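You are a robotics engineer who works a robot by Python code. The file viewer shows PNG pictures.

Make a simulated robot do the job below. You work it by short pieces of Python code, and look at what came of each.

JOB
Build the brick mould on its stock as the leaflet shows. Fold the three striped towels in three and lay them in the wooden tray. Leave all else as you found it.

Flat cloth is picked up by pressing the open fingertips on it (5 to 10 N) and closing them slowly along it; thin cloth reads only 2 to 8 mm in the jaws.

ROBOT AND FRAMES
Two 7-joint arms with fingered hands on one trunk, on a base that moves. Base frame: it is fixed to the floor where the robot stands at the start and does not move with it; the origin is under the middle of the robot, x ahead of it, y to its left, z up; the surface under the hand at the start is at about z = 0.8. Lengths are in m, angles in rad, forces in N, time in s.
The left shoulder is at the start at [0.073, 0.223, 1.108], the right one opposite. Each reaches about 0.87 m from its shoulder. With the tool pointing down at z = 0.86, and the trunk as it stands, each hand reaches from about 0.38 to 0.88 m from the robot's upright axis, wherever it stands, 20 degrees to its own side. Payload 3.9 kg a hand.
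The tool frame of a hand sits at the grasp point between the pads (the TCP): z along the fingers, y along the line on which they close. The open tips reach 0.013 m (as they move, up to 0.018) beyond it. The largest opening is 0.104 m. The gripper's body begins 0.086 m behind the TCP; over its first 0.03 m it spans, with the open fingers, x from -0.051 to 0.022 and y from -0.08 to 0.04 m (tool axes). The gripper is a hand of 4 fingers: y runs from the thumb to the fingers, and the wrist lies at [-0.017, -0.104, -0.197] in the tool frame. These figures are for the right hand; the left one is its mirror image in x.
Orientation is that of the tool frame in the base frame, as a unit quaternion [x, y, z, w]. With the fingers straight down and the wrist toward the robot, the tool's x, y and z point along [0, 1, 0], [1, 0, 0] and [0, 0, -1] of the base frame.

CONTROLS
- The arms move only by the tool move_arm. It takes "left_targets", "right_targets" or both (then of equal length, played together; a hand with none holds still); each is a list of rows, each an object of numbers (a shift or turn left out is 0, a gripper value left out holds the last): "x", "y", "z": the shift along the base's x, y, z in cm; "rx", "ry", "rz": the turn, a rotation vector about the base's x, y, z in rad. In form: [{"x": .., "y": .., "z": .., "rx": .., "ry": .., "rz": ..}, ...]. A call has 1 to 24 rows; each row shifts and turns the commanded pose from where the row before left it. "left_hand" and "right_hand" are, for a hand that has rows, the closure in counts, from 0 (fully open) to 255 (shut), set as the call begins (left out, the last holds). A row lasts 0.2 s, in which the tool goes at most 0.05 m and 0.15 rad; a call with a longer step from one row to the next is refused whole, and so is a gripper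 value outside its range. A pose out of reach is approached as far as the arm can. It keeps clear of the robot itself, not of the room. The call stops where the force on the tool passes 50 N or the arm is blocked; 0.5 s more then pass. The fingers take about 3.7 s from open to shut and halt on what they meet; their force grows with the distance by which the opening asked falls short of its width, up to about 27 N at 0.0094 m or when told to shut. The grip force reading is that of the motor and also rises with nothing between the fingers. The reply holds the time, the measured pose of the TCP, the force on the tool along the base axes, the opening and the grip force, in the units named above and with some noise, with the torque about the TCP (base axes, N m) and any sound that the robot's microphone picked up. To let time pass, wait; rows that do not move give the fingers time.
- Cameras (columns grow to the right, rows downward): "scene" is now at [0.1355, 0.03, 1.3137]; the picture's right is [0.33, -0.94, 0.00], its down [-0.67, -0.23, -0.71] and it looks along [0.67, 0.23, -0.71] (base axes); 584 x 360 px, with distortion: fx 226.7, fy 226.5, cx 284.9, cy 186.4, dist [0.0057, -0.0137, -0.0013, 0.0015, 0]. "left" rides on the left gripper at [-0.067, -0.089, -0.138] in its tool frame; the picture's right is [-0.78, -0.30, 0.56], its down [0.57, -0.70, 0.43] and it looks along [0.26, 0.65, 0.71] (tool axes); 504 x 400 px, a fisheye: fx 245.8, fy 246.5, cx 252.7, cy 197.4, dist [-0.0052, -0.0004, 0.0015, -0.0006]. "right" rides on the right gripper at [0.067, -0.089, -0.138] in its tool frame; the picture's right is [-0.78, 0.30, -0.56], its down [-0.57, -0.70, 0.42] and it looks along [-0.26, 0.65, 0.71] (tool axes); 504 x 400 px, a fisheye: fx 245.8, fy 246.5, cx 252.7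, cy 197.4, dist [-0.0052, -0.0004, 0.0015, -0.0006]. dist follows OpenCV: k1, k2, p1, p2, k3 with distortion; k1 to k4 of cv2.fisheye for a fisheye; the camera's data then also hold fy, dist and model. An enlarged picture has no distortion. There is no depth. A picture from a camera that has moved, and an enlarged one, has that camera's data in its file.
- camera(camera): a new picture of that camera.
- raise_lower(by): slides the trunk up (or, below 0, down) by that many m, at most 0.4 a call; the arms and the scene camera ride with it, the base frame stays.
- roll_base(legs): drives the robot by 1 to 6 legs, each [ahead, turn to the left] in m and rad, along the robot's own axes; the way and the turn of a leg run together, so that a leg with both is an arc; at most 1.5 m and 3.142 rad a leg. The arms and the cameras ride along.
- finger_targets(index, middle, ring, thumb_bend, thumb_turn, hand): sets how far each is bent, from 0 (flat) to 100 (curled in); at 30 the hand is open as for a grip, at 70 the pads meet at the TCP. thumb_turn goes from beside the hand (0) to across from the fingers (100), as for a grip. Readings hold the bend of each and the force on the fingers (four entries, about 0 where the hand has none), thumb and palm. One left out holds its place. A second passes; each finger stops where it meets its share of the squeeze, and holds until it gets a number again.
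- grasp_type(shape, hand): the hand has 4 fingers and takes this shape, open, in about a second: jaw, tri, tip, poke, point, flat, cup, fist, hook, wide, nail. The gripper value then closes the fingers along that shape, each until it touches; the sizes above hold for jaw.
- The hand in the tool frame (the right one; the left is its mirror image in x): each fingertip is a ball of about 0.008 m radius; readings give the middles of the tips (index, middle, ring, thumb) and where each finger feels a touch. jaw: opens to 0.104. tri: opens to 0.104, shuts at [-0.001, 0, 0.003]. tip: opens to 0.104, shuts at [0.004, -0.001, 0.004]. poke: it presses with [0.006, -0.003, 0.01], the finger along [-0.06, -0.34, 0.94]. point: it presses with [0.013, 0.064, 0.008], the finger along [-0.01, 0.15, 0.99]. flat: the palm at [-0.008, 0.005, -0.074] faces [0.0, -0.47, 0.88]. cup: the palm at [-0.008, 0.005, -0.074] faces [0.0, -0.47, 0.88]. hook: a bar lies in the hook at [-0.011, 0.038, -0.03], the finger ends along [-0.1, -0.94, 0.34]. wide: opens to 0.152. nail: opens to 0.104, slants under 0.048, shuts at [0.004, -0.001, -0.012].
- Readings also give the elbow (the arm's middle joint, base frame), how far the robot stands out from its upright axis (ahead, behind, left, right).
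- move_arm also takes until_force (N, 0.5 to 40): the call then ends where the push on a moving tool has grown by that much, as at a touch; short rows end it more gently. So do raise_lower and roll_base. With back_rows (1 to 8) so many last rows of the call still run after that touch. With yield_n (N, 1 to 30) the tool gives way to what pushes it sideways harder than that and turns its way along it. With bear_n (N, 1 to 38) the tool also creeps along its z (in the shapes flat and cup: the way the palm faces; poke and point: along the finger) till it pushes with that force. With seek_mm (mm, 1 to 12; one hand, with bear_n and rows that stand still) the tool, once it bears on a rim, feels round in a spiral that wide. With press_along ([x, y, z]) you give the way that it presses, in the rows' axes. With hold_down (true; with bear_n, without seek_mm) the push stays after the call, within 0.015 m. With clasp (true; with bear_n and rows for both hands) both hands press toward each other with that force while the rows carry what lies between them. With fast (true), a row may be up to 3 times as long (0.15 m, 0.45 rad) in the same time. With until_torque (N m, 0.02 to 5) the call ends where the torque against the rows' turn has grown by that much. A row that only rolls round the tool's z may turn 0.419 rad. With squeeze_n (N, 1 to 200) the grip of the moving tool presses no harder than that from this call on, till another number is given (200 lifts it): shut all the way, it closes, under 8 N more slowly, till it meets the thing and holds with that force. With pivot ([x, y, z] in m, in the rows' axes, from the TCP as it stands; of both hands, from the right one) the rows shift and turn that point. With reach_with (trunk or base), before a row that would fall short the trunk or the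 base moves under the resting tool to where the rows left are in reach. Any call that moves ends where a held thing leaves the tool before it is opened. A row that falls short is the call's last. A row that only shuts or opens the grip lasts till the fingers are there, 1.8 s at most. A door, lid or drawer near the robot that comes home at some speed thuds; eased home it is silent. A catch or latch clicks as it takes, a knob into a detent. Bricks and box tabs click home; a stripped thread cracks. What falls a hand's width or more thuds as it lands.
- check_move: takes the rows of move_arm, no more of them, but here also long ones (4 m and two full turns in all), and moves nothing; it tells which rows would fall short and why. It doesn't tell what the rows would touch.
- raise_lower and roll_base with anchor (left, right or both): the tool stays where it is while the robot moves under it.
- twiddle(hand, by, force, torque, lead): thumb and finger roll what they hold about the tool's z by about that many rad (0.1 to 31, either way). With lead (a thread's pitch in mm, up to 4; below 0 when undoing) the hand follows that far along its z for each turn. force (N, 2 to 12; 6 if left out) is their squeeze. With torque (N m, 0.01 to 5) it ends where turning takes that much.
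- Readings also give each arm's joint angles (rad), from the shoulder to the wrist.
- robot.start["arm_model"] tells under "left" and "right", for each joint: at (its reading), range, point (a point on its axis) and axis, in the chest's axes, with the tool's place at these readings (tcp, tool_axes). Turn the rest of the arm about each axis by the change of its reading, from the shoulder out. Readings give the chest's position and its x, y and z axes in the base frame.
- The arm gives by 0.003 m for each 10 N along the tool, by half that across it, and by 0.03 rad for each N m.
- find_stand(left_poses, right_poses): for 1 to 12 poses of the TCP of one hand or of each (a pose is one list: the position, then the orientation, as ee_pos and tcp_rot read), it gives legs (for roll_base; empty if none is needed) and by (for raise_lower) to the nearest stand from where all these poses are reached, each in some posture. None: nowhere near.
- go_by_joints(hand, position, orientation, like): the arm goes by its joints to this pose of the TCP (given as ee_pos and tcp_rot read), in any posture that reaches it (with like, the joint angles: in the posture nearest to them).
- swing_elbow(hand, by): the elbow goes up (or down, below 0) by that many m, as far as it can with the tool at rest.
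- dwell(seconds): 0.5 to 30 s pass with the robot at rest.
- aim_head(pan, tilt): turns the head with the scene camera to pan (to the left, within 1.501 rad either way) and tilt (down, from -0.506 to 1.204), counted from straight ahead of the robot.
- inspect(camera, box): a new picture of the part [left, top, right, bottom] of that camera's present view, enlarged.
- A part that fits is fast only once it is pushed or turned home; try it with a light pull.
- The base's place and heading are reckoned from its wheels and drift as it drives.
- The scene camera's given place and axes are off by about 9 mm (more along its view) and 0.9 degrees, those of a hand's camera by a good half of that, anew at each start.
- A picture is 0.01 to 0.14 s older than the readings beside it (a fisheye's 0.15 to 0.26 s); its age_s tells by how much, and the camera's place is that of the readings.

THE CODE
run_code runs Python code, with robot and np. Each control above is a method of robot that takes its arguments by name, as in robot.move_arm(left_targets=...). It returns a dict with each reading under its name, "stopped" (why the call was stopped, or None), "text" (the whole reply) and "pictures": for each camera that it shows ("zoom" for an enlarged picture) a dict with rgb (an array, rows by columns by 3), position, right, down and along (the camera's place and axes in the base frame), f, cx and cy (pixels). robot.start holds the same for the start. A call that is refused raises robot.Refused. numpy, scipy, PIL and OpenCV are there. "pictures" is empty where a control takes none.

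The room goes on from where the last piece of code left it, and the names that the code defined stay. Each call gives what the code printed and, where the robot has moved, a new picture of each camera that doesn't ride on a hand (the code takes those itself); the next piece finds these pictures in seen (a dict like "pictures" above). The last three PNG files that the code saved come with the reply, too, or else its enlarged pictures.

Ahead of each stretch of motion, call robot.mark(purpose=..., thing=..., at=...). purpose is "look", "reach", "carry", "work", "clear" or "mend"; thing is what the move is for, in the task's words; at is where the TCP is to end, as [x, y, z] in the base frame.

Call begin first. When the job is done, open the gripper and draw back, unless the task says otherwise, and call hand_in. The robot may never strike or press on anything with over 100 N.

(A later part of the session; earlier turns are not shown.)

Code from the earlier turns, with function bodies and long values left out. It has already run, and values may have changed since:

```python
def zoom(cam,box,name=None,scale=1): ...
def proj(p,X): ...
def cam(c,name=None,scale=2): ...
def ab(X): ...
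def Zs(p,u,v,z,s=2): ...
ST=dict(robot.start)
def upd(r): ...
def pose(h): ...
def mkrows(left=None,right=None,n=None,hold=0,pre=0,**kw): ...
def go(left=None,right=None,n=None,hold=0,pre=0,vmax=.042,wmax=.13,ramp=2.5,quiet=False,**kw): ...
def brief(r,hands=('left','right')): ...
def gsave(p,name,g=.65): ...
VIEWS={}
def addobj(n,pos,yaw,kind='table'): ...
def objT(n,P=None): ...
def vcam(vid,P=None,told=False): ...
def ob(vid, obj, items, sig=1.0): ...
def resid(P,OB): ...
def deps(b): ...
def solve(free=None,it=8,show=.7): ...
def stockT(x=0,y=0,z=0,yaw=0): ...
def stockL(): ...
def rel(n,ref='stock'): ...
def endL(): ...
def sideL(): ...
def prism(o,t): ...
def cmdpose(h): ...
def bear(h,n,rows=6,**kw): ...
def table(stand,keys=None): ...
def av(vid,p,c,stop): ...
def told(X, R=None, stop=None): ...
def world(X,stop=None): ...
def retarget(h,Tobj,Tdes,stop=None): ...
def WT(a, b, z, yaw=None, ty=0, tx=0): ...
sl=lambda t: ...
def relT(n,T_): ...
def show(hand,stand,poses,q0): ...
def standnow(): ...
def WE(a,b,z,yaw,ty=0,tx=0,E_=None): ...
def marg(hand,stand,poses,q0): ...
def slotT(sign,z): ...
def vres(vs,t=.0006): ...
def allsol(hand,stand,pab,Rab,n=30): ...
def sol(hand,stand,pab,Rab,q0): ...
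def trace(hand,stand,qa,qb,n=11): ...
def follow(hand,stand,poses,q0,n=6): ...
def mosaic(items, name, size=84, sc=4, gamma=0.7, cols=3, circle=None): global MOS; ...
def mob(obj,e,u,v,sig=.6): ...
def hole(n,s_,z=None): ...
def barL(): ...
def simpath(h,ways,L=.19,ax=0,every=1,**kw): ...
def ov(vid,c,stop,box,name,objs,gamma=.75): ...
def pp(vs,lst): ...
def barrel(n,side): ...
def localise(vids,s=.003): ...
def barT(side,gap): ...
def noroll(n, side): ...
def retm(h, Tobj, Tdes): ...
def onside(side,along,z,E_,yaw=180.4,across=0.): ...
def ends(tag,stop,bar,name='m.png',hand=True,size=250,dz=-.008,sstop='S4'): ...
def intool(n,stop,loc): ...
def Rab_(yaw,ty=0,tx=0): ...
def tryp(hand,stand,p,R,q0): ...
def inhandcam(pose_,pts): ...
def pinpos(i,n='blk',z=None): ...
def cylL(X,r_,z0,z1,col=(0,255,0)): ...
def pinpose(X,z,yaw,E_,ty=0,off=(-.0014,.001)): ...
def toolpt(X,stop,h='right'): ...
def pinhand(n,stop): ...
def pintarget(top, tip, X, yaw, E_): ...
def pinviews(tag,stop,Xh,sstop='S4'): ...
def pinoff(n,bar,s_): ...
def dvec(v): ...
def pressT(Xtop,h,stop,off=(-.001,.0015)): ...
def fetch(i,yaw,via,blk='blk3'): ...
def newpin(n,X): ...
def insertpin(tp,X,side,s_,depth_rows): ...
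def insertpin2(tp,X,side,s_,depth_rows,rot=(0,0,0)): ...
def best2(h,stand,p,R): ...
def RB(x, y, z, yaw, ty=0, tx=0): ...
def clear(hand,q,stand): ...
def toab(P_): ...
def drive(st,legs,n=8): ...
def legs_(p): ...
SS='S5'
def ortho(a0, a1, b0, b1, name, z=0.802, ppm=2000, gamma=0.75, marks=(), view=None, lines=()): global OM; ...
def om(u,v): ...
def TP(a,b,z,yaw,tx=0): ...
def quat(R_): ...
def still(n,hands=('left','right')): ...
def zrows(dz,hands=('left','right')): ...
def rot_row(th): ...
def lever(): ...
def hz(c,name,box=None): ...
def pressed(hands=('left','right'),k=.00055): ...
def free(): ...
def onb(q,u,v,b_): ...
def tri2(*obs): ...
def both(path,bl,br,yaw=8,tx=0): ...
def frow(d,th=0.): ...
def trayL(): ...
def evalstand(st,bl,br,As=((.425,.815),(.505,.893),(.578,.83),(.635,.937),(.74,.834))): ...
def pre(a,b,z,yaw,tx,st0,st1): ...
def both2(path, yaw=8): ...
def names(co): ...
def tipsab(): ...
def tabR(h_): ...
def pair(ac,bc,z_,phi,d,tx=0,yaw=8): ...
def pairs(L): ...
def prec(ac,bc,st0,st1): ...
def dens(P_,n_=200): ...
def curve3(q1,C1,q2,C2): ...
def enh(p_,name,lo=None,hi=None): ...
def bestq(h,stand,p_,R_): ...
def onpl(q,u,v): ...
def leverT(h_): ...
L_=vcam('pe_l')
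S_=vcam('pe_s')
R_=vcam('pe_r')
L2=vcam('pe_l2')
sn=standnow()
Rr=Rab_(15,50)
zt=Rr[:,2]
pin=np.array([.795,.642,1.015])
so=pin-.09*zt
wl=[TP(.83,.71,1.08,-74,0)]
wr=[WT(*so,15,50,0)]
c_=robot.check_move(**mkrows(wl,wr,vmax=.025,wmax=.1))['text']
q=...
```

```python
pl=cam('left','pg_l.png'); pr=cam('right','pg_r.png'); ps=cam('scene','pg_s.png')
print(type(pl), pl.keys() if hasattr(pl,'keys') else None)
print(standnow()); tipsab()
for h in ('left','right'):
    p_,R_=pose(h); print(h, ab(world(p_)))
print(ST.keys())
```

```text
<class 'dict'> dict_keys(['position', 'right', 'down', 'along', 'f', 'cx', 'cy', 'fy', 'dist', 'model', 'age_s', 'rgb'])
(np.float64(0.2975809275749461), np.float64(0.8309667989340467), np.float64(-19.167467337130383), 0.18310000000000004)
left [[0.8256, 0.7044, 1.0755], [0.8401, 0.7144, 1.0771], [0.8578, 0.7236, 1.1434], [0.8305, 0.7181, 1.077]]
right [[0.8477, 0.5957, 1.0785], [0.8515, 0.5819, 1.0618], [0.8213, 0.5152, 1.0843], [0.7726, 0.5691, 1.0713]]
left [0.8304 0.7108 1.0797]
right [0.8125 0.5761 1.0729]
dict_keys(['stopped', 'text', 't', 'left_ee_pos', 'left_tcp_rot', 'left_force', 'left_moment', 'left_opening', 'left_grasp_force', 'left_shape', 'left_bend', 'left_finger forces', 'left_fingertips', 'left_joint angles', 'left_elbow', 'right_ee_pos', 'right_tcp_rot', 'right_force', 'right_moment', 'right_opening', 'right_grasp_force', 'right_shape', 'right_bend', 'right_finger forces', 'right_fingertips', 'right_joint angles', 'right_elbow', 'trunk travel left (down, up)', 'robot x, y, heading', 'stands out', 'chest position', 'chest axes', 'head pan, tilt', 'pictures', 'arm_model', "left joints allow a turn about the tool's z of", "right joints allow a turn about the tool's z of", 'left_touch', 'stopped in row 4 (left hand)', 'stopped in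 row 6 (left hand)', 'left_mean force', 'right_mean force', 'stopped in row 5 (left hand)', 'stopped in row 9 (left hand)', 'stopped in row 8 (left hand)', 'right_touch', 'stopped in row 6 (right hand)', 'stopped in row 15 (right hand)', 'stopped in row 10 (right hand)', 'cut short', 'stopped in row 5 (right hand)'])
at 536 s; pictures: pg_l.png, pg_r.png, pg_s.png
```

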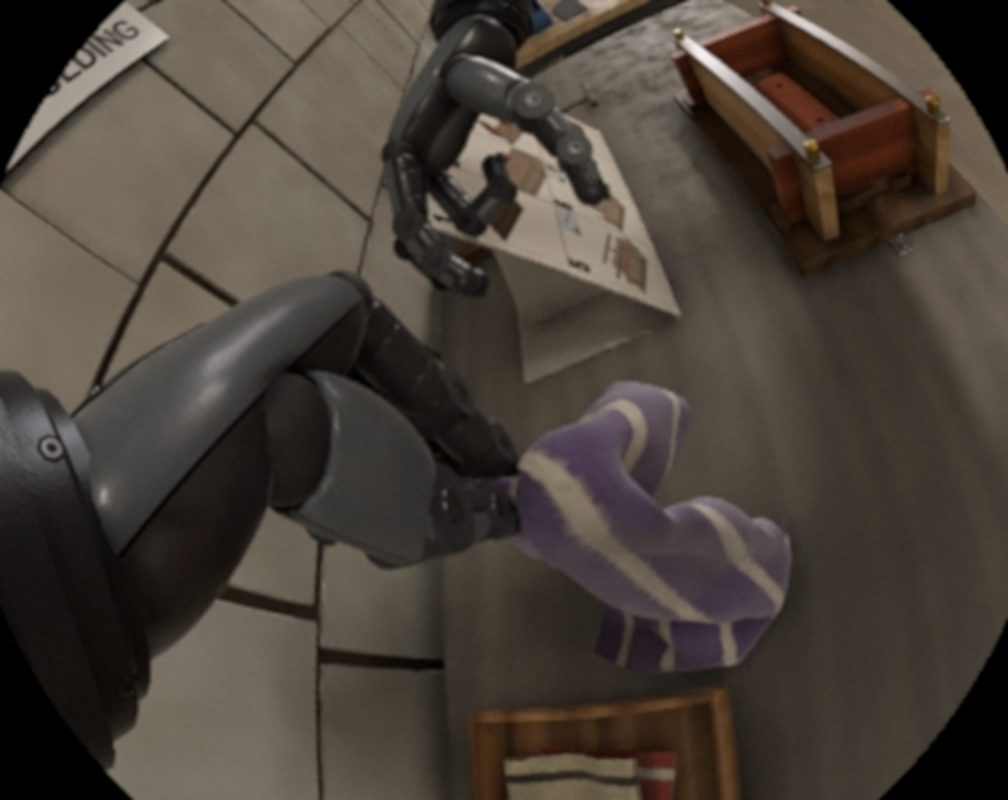

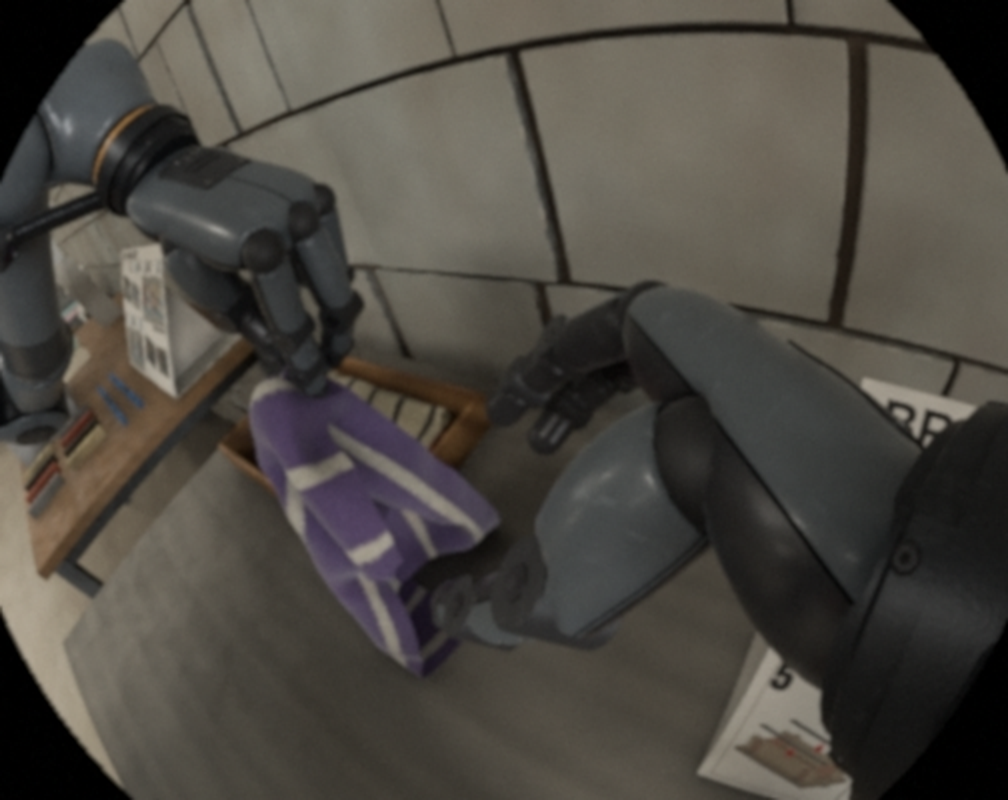

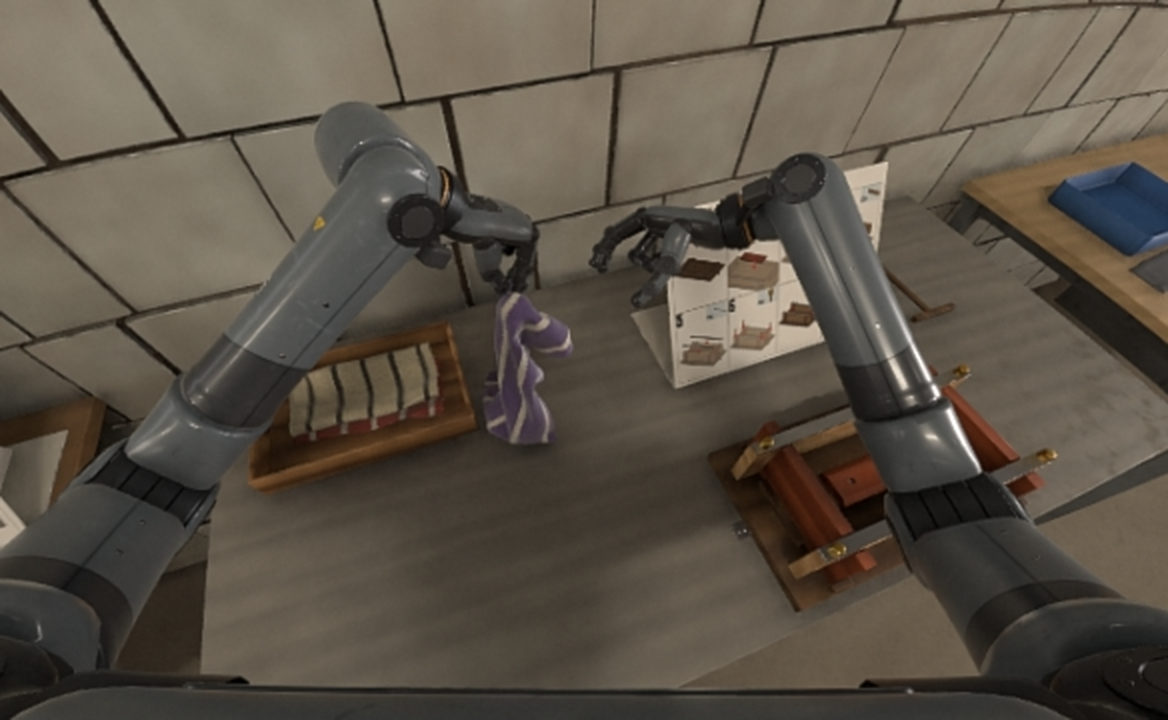

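```python
print([k for k in VIEWS if k.startswith('pf')])
print(VIEWS['pf_r'].keys() if hasattr(VIEWS['pf_r'],'keys') else type(VIEWS['pf_r']))
zr=zoom('right',[110,170,280,340],None); zs=zoom('scene',[225,130,315,230],None); zl=zoom('left',[240,170,410,340],None)
av('pg_r',zr,'right','R50'); av('pg_s',zs,'scene',SS); av('pg_l',zl,'left','L50')
gsave(zr,'pg_r.png'); gsave(zs,'pg_s.png'); gsave(zl,'pg_l.png')
print(zr['rgb'].shape, zs['rgb'].shape, zl['rgb'].shape)
```

```text
['pf_l', 'pf_s', 'pf_r']
dict_keys(['p', 'cam', 'stop', 'tcp', 'stand'])
(504, 504, 3) (359, 584, 3) (504, 504, 3)
at 536 s; pictures: pg_r.png, pg_s.png, pg_l.png
```

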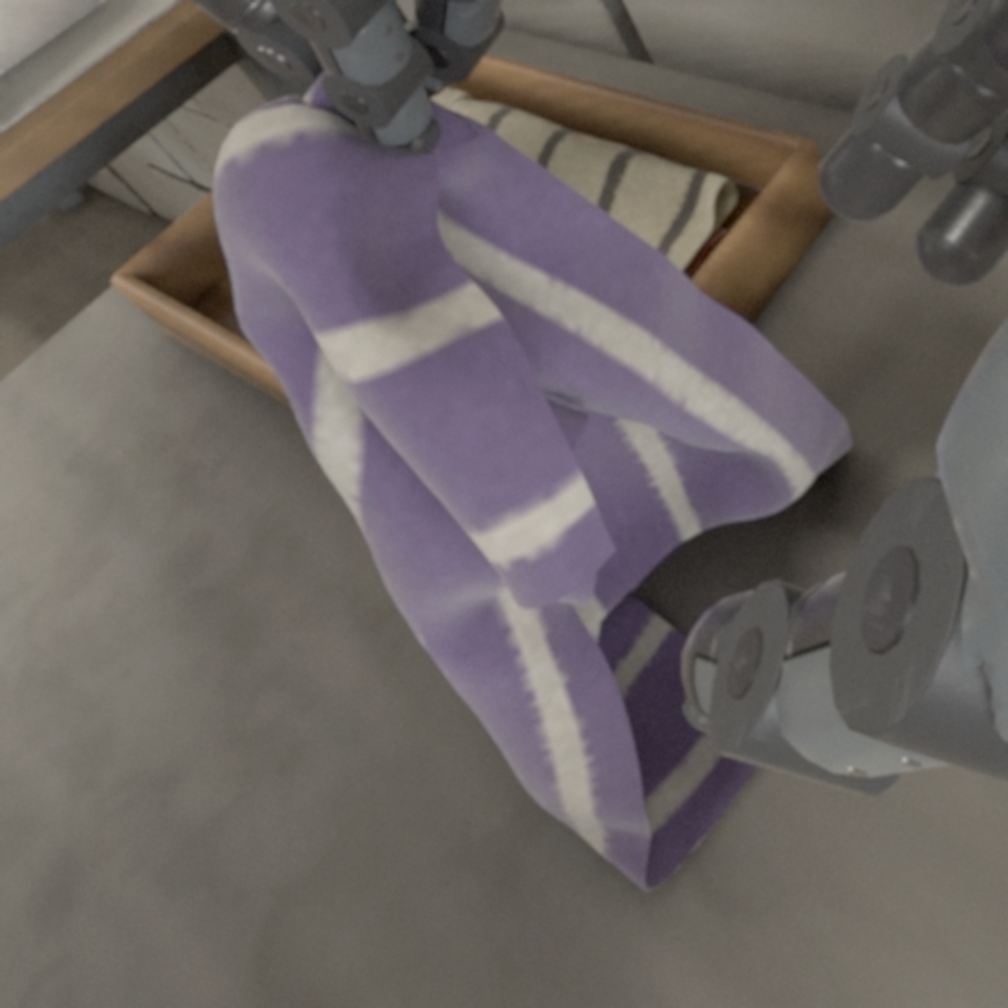

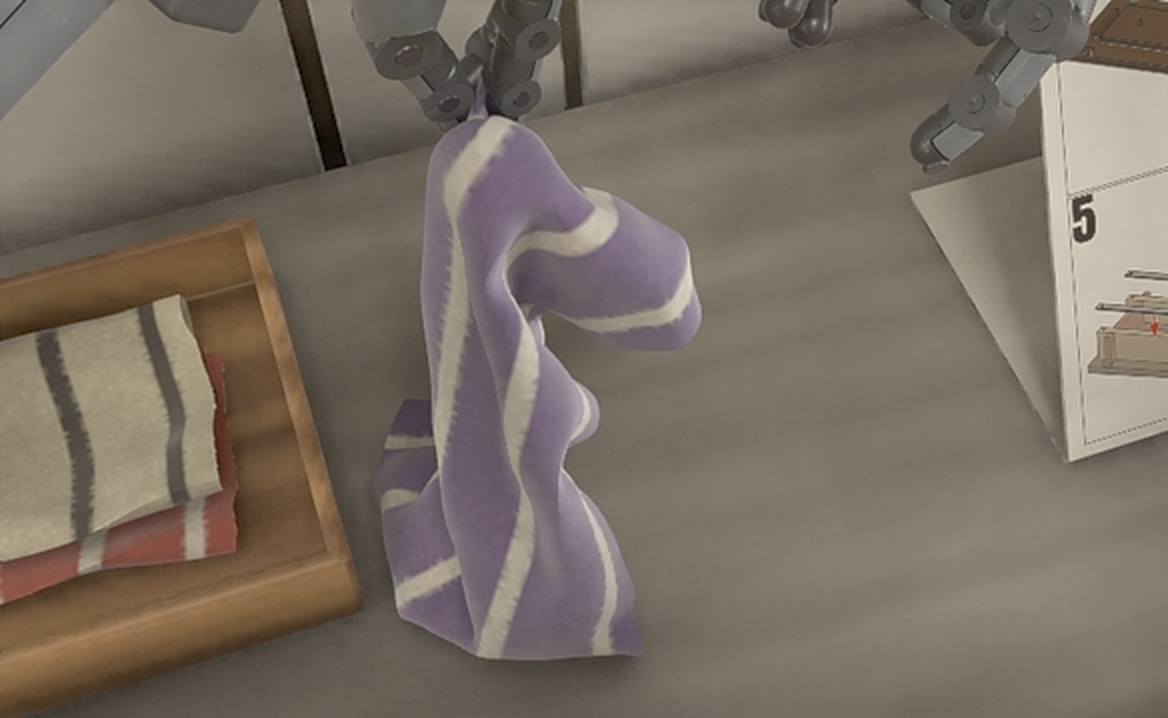

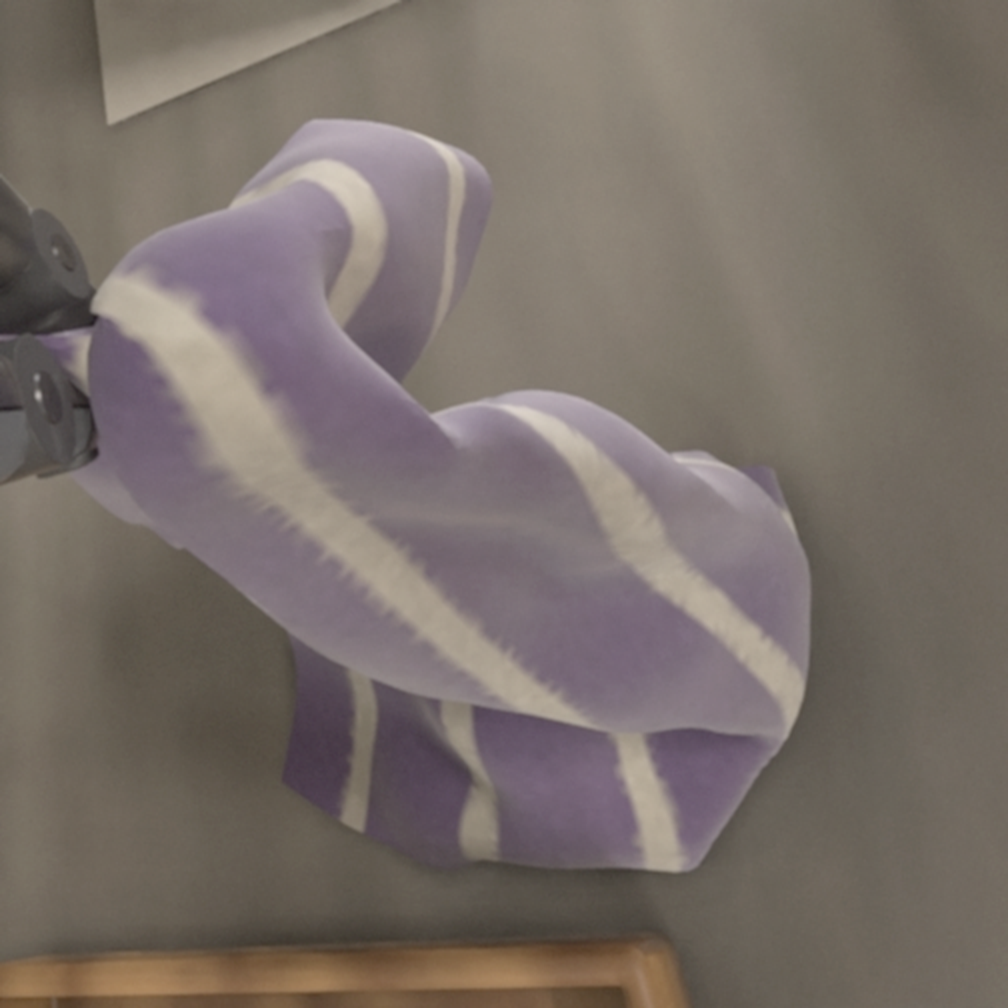

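```python
qr,qs,ql=vcam('pg_r'),vcam('pg_s'),vcam('pg_l')
print('s4 hem',tri2((qr,487,300),(qs,590,190)),tri2((qr,487,300),(ql,232,207)))
print('s5 hem',tri2((qr,590,490),(qs,688,258)),tri2((qr,590,490),(ql,412,131)),tri2((qs,688,258),(ql,412,131)))
print('D',tri2((qr,613,550),(qs,702,305)),tri2((qr,613,550),(ql,470,152)))
s5r=[(590,490),(545,525),(492,553)]
s5s=[(688,258),(686,285),(672,310),(640,322),(600,326),(580,322)]
s5l=[(412,131),(445,152),(458,185),(452,240),(445,300),(432,335)]
s4r=[(487,300),(410,330),(335,360)]
s4s=[(585,190),(603,205),(600,232),(570,243),(530,245),(508,262)]
s4l=[(232,207),(280,182),(325,172),(362,205),(368,250),(340,310)]
for nm,args in [('s5 r-s',(qr,s5r,qs,s5s)),('s5 s-l',(qs,s5s,ql,s5l)),('s5 r-l',(qr,s5r,ql,s5l)),('s4 r-s',(qr,s4r,qs,s4s)),('s4 s-l',(qs,s4s,ql,s4l)),('s4 r-l',(qr,s4r,ql,s4l))]:
    print(nm); print(curve3(*args))
print([ab(q['position']) for q in (qr,qs,ql)])
```

```text
s4 hem (array([0.8129, 0.6819, 1.0446]), np.float64(0.001)) (array([0.8085, 0.6763, 1.048 ]), np.float64(0.0021))
s5 hem (array([0.7954, 0.6508, 1.0148]), np.float64(0.0005)) (array([0.7867, 0.6513, 1.0122]), np.float64(0.0087)) (array([0.7763, 0.6606, 1.0342]), np.float64(0.005))
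D (array([0.7892, 0.6488, 0.9958]), np.float64(0.0017)) (array([0.7807, 0.6505, 0.9943]), np.float64(0.0102))
s5 r-s
[([0.795, 0.651, 1.014], 0.0), ([0.785, 0.656, 1.013], 0.0), ([0.776, 0.663, 1.012], 0.0007)]
s5 s-l
[([0.776, 0.661, 1.034], 0.005), ([0.776, 0.659, 1.024], 0.0008), ([0.771, 0.666, 1.019], 0.0), ([0.775, 0.677, 1.012], 0.0), ([0.782, 0.69, 1.006], 0.0), ([0.785, 0.696, 1.01], 0.0007)]
s5 r-l
[([0.798, 0.682, 0.975], 0.0056), ([0.791, 0.683, 0.98], 0.0), ([0.774, 0.658, 1.018], 0.0)]
s4 r-s
[([0.812, 0.681, 1.044], 0.0), ([0.796, 0.682, 1.053], 0.0), ([0.783, 0.687, 1.057], 0.0)]
s4 s-l
[([0.79, 0.69, 1.072], 0.0), ([0.79, 0.684, 1.062], 0.0), ([0.781, 0.688, 1.06], 0.0), ([0.781, 0.699, 1.058], 0.0), ([0.785, 0.71, 1.06], 0.0025), ([0.78, 0.716, 1.065], 0.0071)]
s4 r-l
[([0.808, 0.676, 1.048], 0.0021), ([0.796, 0.68, 1.055], 0.0), ([0.783, 0.684, 1.06], 0.0)]
[array([0.7508, 0.4926, 1.2111]), array([0.4221, 0.7776, 1.4828]), array([0.7408, 0.7756, 1.2144])]
at 536 s; pictures: none, as the robot has not moved
```

```python
from scipy.optimize import least_squares
zt=np.array([-0.33,0.74,-0.58]); zt/=np.linalg.norm(zt)
xt=np.array([0.30,0.48,0.82]); xt-=zt*(xt@zt); xt/=np.linalg.norm(xt); yt=np.cross(zt,xt)
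Rt=np.c_[xt,yt,zt]
print(np.round(Rab_(15,50,0),3))
s=least_squares(lambda v:(Rab_(*v)-Rt).ravel(),[15,50,0]); print(s.x,s.cost)
angD=s.x.copy()
PD=np.array([0.779,0.670,1.010])
pts={'s4hem':(0.812,0.681,1.045),'s5hem':(0.795,0.651,1.014),'D':(0.789,0.649,0.996),'s5a':(0.785,0.656,1.013),'s5b':(0.776,0.663,1.012),'s5c':(0.772,0.668,1.015),'s5d':(0.775,0.677,1.012),'s5e':(0.782,0.69,1.006),'s4c':(0.781,0.69,1.058)}
for k,v in pts.items(): print(k,np.round(Rt.T@(np.array(v)-PD),4))
w1=WT(*(PD-0.045*zt),*angD); w2=WT(*PD,*angD)
print(simpath('right',[w1,w2],L=0.0,every=1))
rows=mkrows(right=[w1,w2]); print(type(rows))
```

```text
[[-0.166  0.966 -0.198]
 [ 0.621  0.259  0.74 ]
 [ 0.766  0.    -0.643]]
[-19.4366  45.3932  34.0162] 2.088939564418637e-24
s4hem [ 0.0399  0.0175 -0.0231]
s5hem [-0.006   0.0112 -0.0217]
D [-0.0215  0.0125 -0.0108]
s5a [-0.0057  0.0029 -0.0141]
s5b [-0.0039 -0.0042 -0.0054]
s5c [ 0.0006 -0.0086 -0.0021]
s5d [ 0.0051 -0.0037  0.0054]
s5e [0.0111 0.0063 0.0162]
s4c [ 0.0479 -0.015  -0.0137]
rows 7
[0.813 0.578 1.072] leaf 0.157 m 0.70 [0.074 0.216 0.233] e 0.000 [ 0.54  0.6  -0.27  1.7   1.53 -1.31  0.31]
[0.811 0.586 1.069] leaf 0.163 m 0.74 [0.076 0.218 0.241] e 0.000 [ 0.57  0.66 -0.35  1.72  1.55 -1.27  0.41]
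[0.807 0.602 1.06 ] leaf 0.175 m 0.77 [0.083 0.222 0.228] e 0.000 [ 0.6   0.71 -0.45  1.74  1.55 -1.23  0.56]
[0.8   0.62  1.047] leaf 0.190 m 0.74 [0.094 0.226 0.212] e 0.000 [ 0.63  0.74 -0.54  1.77  1.53 -1.21  0.7 ]
[0.792 0.642 1.032] leaf 0.208 m 0.71 [0.11  0.232 0.194] e 0.000 [ 0.65  0.75 -0.63  1.8   1.5  -1.18  0.82]
[0.783 0.662 1.017] leaf 0.225 m 0.67 [0.125 0.241 0.179] e 0.000 [ 0.64  0.76 -0.69  1.84  1.47 -1.12  0.86]
[0.779 0.67  1.01 ] leaf 0.232 m 0.65 [0.133 0.245 0.172] e 0.000 [ 0.64  0.76 -0.72  1.86  1.46 -1.09  0.88]
[ 0.6354  0.7626 -0.7249  1.8595  1.4559 -1.0877  0.8752]
<class 'dict'>
at 536 s; pictures: none, as the robot has not moved
```

```python
robot.mark(purpose='reach',thing='purple striped towel, second corner',at=[float(v) for v in w2[0]])
r=go(right=[w1,w2],vmax=0.022,wmax=0.10,right_hand=105)
tipsab()
zr=zoom('right',[150,170,350,370],None); zs=zoom('scene',[235,115,335,205],None); zl=zoom('left',[230,130,400,300],None)
av('ph_r',zr,'right','R50'); av('ph_s',zs,'scene',SS); av('ph_l',zl,'left','L50')
gsave(zr,'ph_r.png'); gsave(zs,'ph_s.png'); gsave(zl,'ph_l.png')
```

```text
t 538.7 stopped: None
  right pos [0.6172, 0.8412, 1.0096] F [-2.0, 2.7, -3.0] M [0.11, -0.22, -0.26] open 0.0611 grip 0.0 ff [0.0, 0.0, 0.0, 0.0, 0.0, 0.0]
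left [[0.826, 0.7045, 1.0753], [0.8404, 0.7145, 1.0769], [0.8582, 0.7238, 1.1432], [0.8308, 0.7182, 1.0768]]
right [[0.8142, 0.6831, 0.9998], [0.811, 0.6692, 0.9839], [0.7832, 0.6089, 1.0221], [0.7424, 0.6693, 1.0233]]
at 539 s; pictures: scene, ph_r.png, ph_s.png, ph_l.png
```

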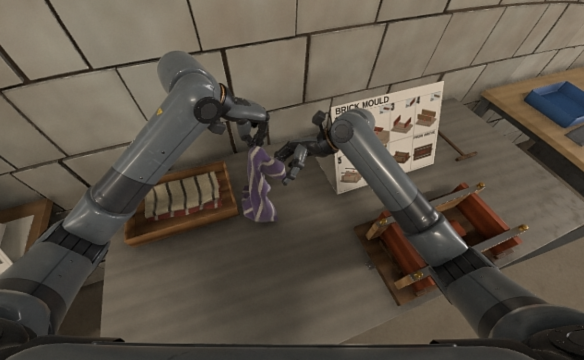

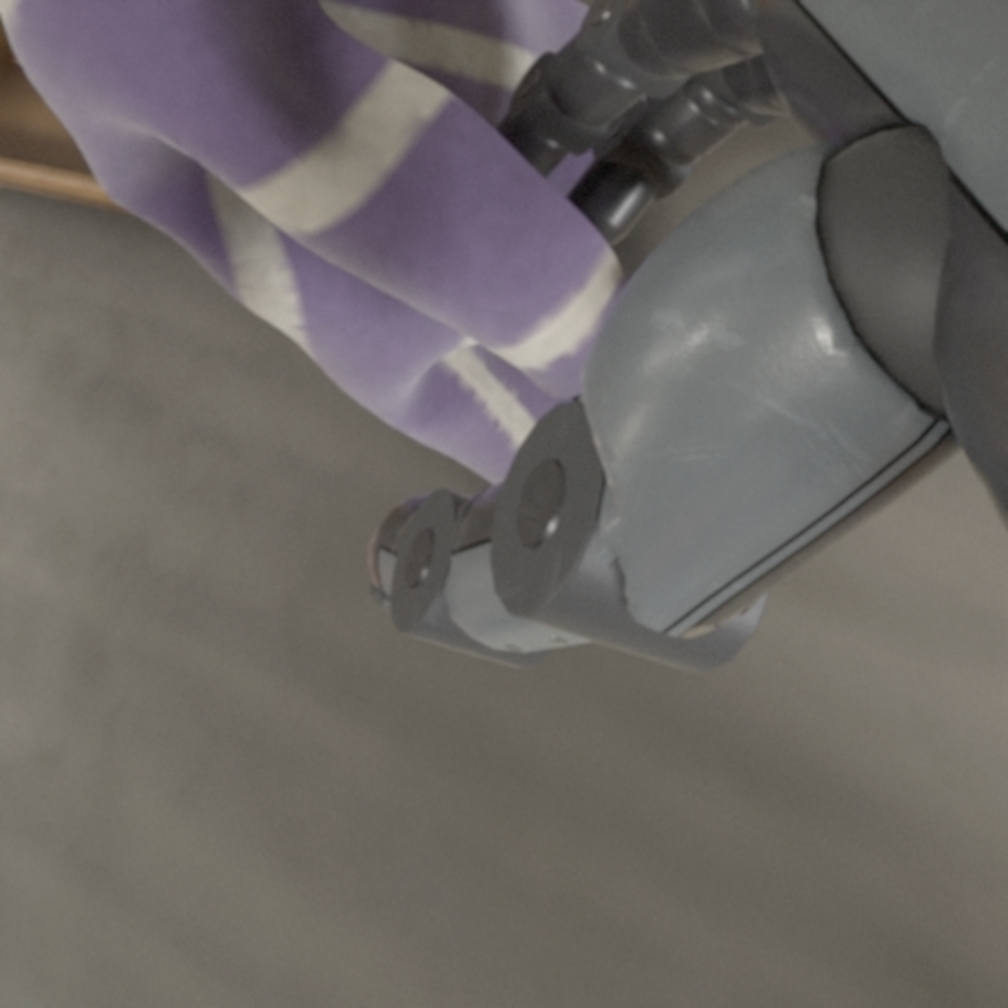

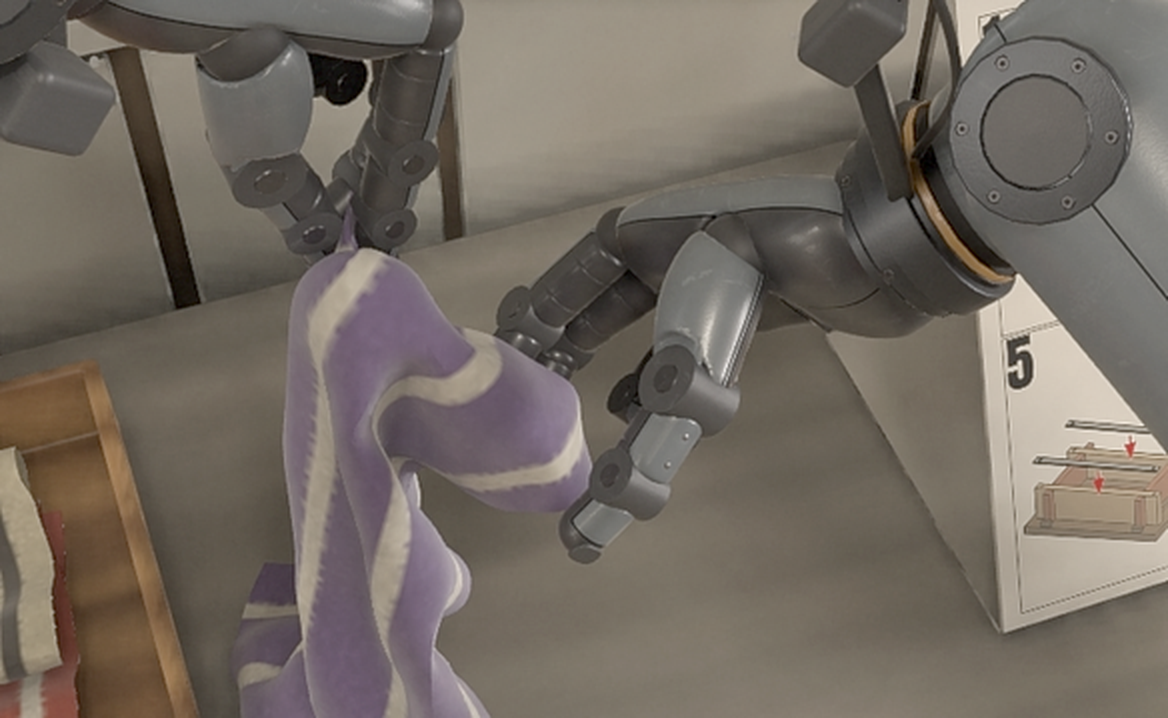

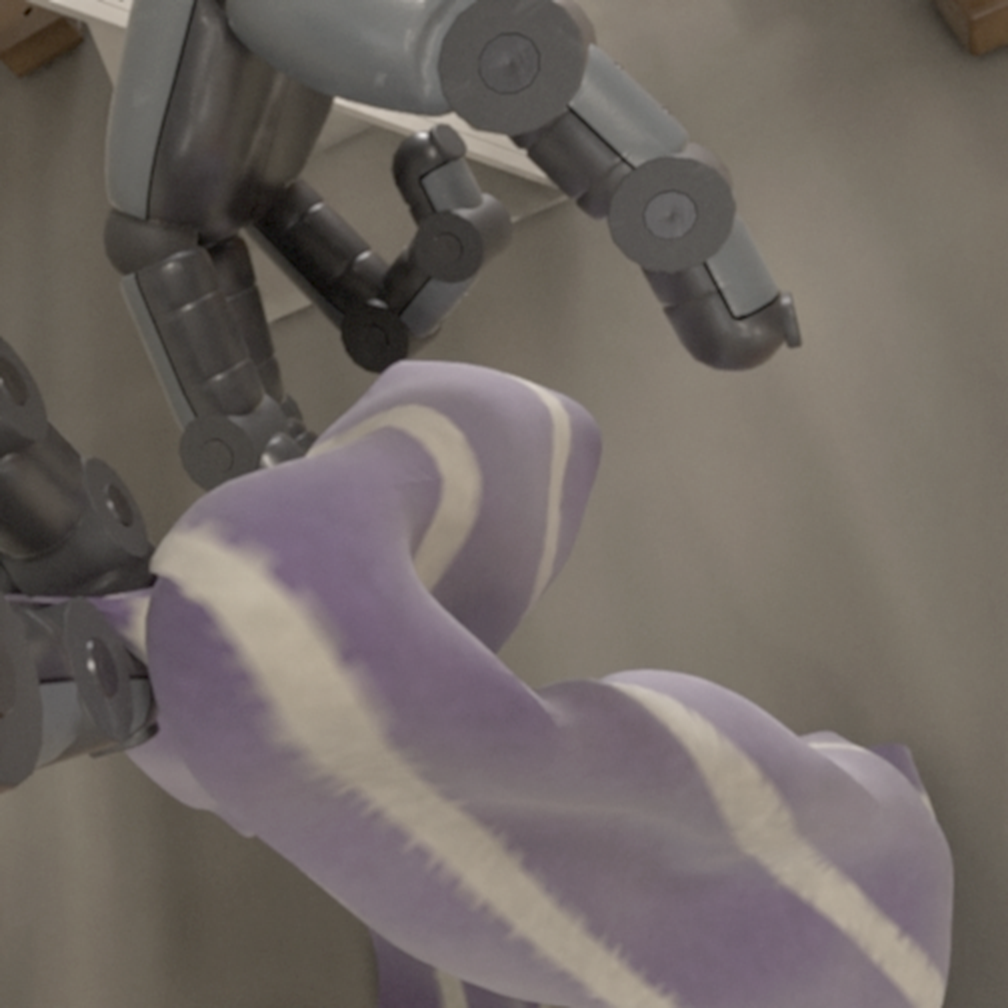

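```python
qr,qs,ql=vcam('ph_r'),vcam('ph_s'),vcam('ph_l')
print('thumb',tri2((qs,583,525),(ql,728,325)), tri2((qs,583,525),(qr,410,545)))
print('s5hem',tri2((qr,615,265),(qs,575,400)),'s4hem',tri2((qr,425,80),(qs,470,330)))
print(curve3(qr,[(615,265),(570,322),(510,355)],qs,[(575,400),(575,440),(560,468),(520,480),(470,485)]))
p_,R_=pose('right')
for nm,q in (('r',qr),('s',qs),('l',ql)):
    pts_=[world(p_)]+[world(np.array(t)) for t in ST['right_fingertips']]
    print(nm,np.round(np.array(proj(q,np.array(pts_)))*2).tolist())
```

```text
thumb (array([0.7399, 0.6686, 1.0279]), np.float64(0.0006)) (array([0.7422, 0.6691, 1.0251]), np.float64(0.0009))
s5hem (array([0.7937, 0.652 , 1.0198]), np.float64(0.0015)) s4hem (array([0.8123, 0.6819, 1.0451]), np.float64(0.0014))
[([0.794, 0.653, 1.012], 0.0), ([0.782, 0.657, 1.016], 0.0), ([0.774, 0.66, 1.03], 0.0)]
r [[509.0, 330.0], [1768.0, 2214.0], [1755.0, 2256.0], [1783.0, 2254.0], [1968.0, 2432.0]]
s [[541.0, 467.0], [1948.0, 2131.0], [1963.0, 2176.0], [1992.0, 2193.0], [2073.0, 2134.0]]
l [[527.0, 458.0], [1681.0, -64.0], [1724.0, -72.0], [1707.0, -72.0], [1659.0, -137.0]]
at 539 s; pictures: none, as the robot has not moved
```

```python
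robot.mark(purpose='reach',thing='purple striped towel, second corner',at=[float(v) for v in w2[0]])
r=robot.move_arm(right_targets=[{}]*11,right_hand=255,squeeze_n=20); upd(r); brief(r)
tipsab()
zr=zoom('right',[150,130,350,330],None); zs=zoom('scene',[235,115,335,205],None); zl=zoom('left',[230,130,400,300],None)
av('pi_r',zr,'right','R50'); av('pi_s',zs,'scene',SS); av('pi_l',zl,'left','L50')
gsave(zr,'pi_r.png'); gsave(zs,'pi_s.png'); gsave(zl,'pi_l.png')
```

```text
t 543.7 stopped: None
  left pos [0.6581, 0.8928, 1.0795] F [-0.1, 0.2, -0.6] M [-0.06, -0.02, 0.02] open 0.0 grip 22.0 ff [0.1, 0.0, 0.0, 0.0, 0.0, 0.1]
  right pos [0.6173, 0.8411, 1.0098] F [-2.0, 3.0, -2.9] M [0.08, -0.21, -0.27] open 0.0 grip 19.7 ff [0.0, 0.0, 0.0, 0.1, 0.0, 0.1]
  > left_mean force: [-0.04, 0.26, -0.45]
  > right_mean force: [-1.93, 2.87, -2.95]
left [[0.8259, 0.7045, 1.0753], [0.8403, 0.7146, 1.0769], [0.8581, 0.7238, 1.1432], [0.8307, 0.7182, 1.0768]]
right [[0.7809, 0.6781, 1.0116], [0.776, 0.666, 0.9995], [0.7894, 0.6023, 1.0281], [0.7684, 0.6699, 1.0108]]
at 544 s; pictures: scene, pi_r.png, pi_s.png, pi_l.png
```

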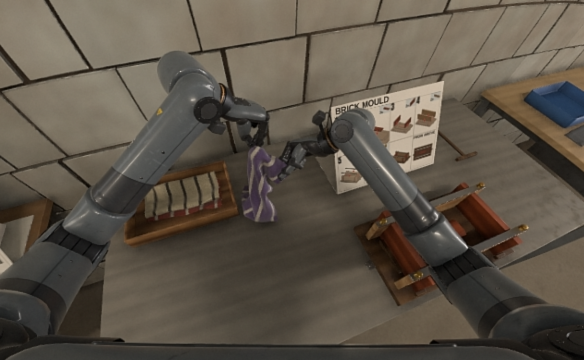

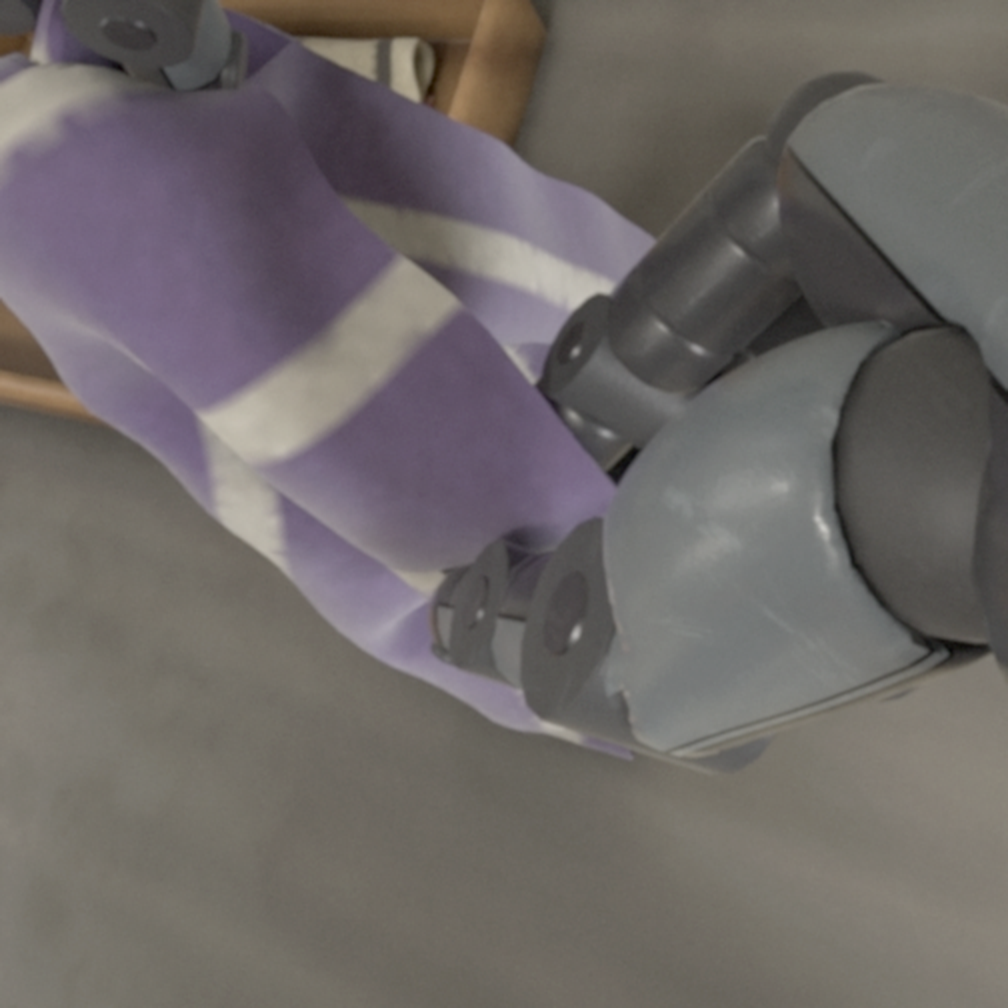

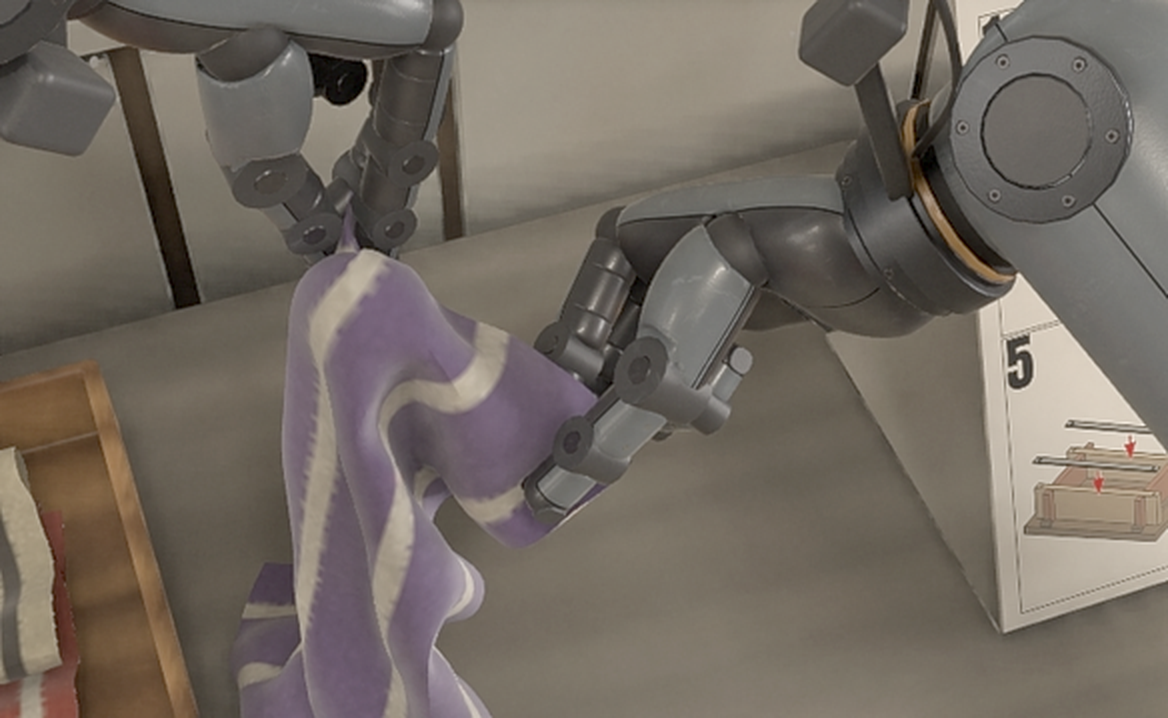

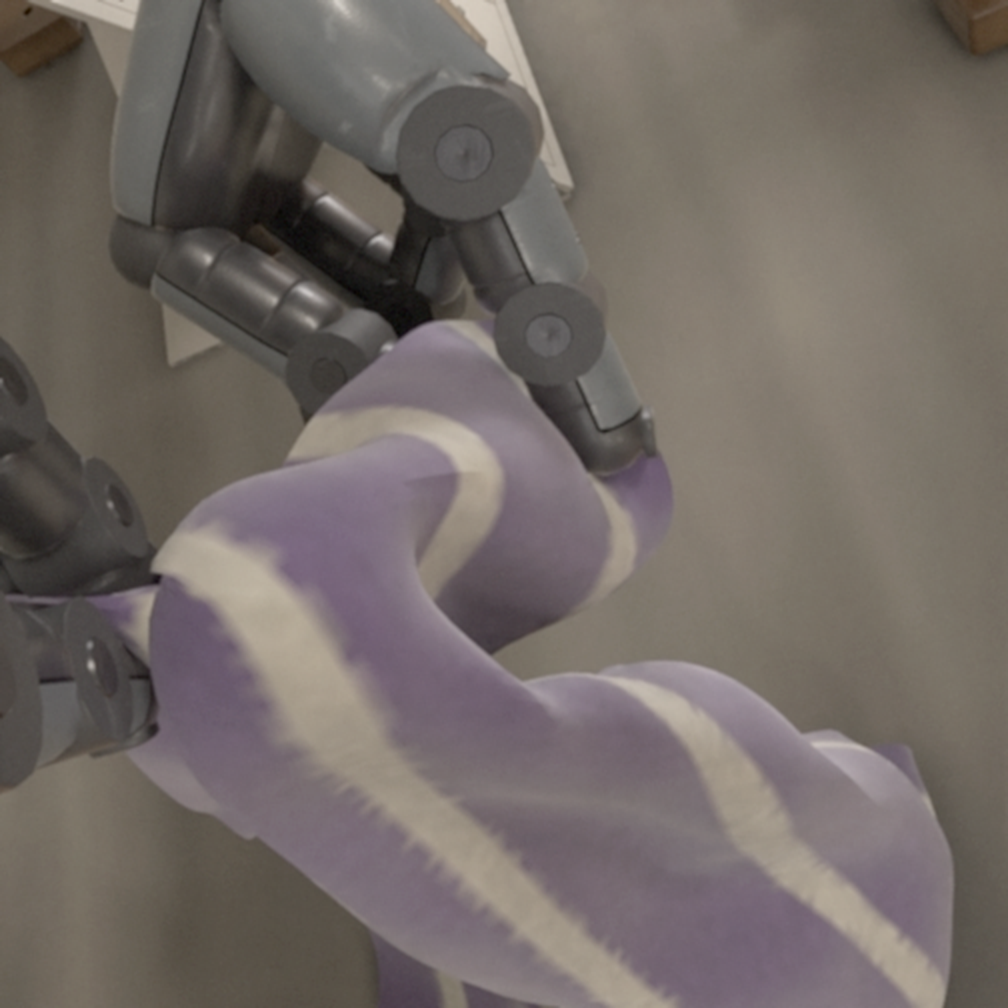

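```python
TXL=TXR=0; ZL=ZR=0
pp=pair(0.78,0.70,1.16,-20,0.09); print(type(pp),len(pp))
for w in pp:
    print(ab(world(w[0])), np.round(np.array(w[1]),3) if len(w)>1 else '')
print(np.round(TP(0.78,0.7,1.16,-28)[1],3))
wl1=WT(0.802,0.748,1.16,-60,0,0); wr1=WT(0.759,0.654,1.155,10,12,0)
print(simpath('left',[wl1],L=0.0,every=2)); print(simpath('right',[wr1],L=0.0,every=2))
rows=mkrows(left=[wl1],right=[wr1],vmax=0.03,wmax=0.11)
print(len(rows['left_targets']))
print(robot.check_move(**rows)['text'])
# separation and camera gap on the way
from scipy.spatial.transform import Rotation as Rot
def trace(rows):
    out={}
    for h in ('left','right'):
        p_,R_=pose(h); L_=[(p_.copy(),R_.copy())]
        for w in rows[h+'_targets']:
            p_=p_+np.array([w.get('x',0),w.get('y',0),w.get('z',0)])/100; R_=Rot.from_rotvec([w.get('rx',0),w.get('ry',0),w.get('rz',0)]).as_matrix()@R_
            L_.append((p_.copy(),R_.copy()))
        out[h]=L_
    for (pl_,Rl_),(pr_,Rr_) in zip(out['left'],out['right']):
        cl=pl_+Rl_@[-0.067,-0.089,-0.138]; cr=pr_+Rr_@[0.067,-0.089,-0.138]
        kl=pl_+Rl_@[-0.012,0.035,-0.06]; kr=pr_+Rr_@[0.012,0.035,-0.06]
        print(np.round(ab(world(pl_)),3),np.round(ab(world(pr_)),3),'sep %.3f cams %.3f knuckles %.3f'%(np.linalg.norm(pl_-pr_),np.linalg.norm(cl-cr),np.linalg.norm(kl-kr)))
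trace(rows)
```

```text
<class 'tuple'> 2
[0.8108 0.7846 1.16  ] [[ 0.255  0.967  0.   ]
 [ 0.967 -0.255  0.   ]
 [ 0.     0.    -1.   ]]
[0.7492 0.6154 1.16  ] [[-0.021  1.     0.   ]
 [ 1.     0.021  0.   ]
 [ 0.     0.    -1.   ]]
[[ 0.255  0.967  0.   ]
 [ 0.967 -0.255  0.   ]
 [ 0.     0.    -1.   ]]
rows 4
[0.826 0.716 1.092] leaf 0.275 m 0.40 [0.229 0.207 0.279] e 0.000 [ 0.67  0.78 -0.56  2.12  1.06 -1.37  0.16]
[0.806 0.742 1.148] leaf 0.318 m 0.22 [0.277 0.224 0.355] e 0.000 [ 0.81  1.07 -0.62  2.29  1.18 -1.31  0.49]
[0.802 0.748 1.16 ] leaf 0.328 m 0.19 [0.289 0.227 0.372] e 0.000 [ 0.86  1.15 -0.65  2.33  1.22 -1.28  0.56]
[ 0.8622  1.1549 -0.6479  2.3264  1.2199 -1.2773  0.5621]
rows 9
[0.778 0.669 1.017] leaf 0.234 m 0.64 [0.135 0.246 0.18 ] e 0.000 [ 0.51  0.58 -0.53  1.87  1.27 -1.29  0.84]
[0.773 0.665 1.052] leaf 0.241 m 0.50 [0.154 0.254 0.226] e 0.000 [ 0.65  0.78 -0.67  2.01  1.28 -1.2   0.91]
[0.768 0.661 1.093] leaf 0.252 m 0.36 [0.182 0.265 0.28 ] e 0.000 [ 0.79  0.92 -0.76  2.15  1.23 -1.17  0.97]
[0.762 0.656 1.134] leaf 0.266 m 0.25 [0.207 0.27  0.333] e 0.000 [ 0.94  1.03 -0.83  2.26  1.17 -1.19  0.99]
[0.759 0.654 1.155] leaf 0.273 m 0.20 [0.221 0.273 0.361] e 0.000 [ 1.04  1.09 -0.88  2.31  1.14 -1.19  1.  ]
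[ 1.0385  1.0871 -0.878   2.313   1.1417 -1.1869  1.0007]
10
every row is in reach
left fingertips at the last pose, as now bent (base frame): [[0.62, 0.916, 1.156], [0.63, 0.932, 1.158], [0.641, 0.948, 1.224], [0.619, 0.93, 1.157]]
right fingertips at the last pose, as now bent (base frame): [[0.599, 0.829, 1.152], [0.606, 0.812, 1.148], [0.613, 0.78, 1.211], [0.592, 0.817, 1.151]]
[0.831 0.711 1.079] [0.779 0.67  1.01 ] sep 0.096 cams 0.180 knuckles 0.106
[0.83  0.712 1.083] [0.778 0.669 1.016] sep 0.095 cams 0.177 knuckles 0.103
[0.827 0.716 1.09 ] [0.777 0.668 1.028] sep 0.093 cams 0.169 knuckles 0.094
[0.824 0.721 1.1  ] [0.774 0.666 1.046] sep 0.091 cams 0.160 knuckles 0.084
[0.82  0.725 1.11 ] [0.772 0.664 1.064] sep 0.090 cams 0.151 knuckles 0.074
[0.817 0.73  1.119] [0.769 0.662 1.082] sep 0.091 cams 0.143 knuckles 0.067
[0.813 0.735 1.129] [0.767 0.66  1.1  ] sep 0.093 cams 0.136 knuckles 0.060
[0.81  0.739 1.139] [0.764 0.658 1.118] sep 0.096 cams 0.130 knuckles 0.056
[0.806 0.744 1.149] [0.762 0.656 1.136] sep 0.100 cams 0.126 knuckles 0.055
[0.804 0.747 1.156] [0.76  0.655 1.149] sep 0.103 cams 0.123 knuckles 0.055
[0.803 0.749 1.159] [0.759 0.654 1.155] sep 0.105 cams 0.122 knuckles 0.056
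at 544 s; pictures: scene
```

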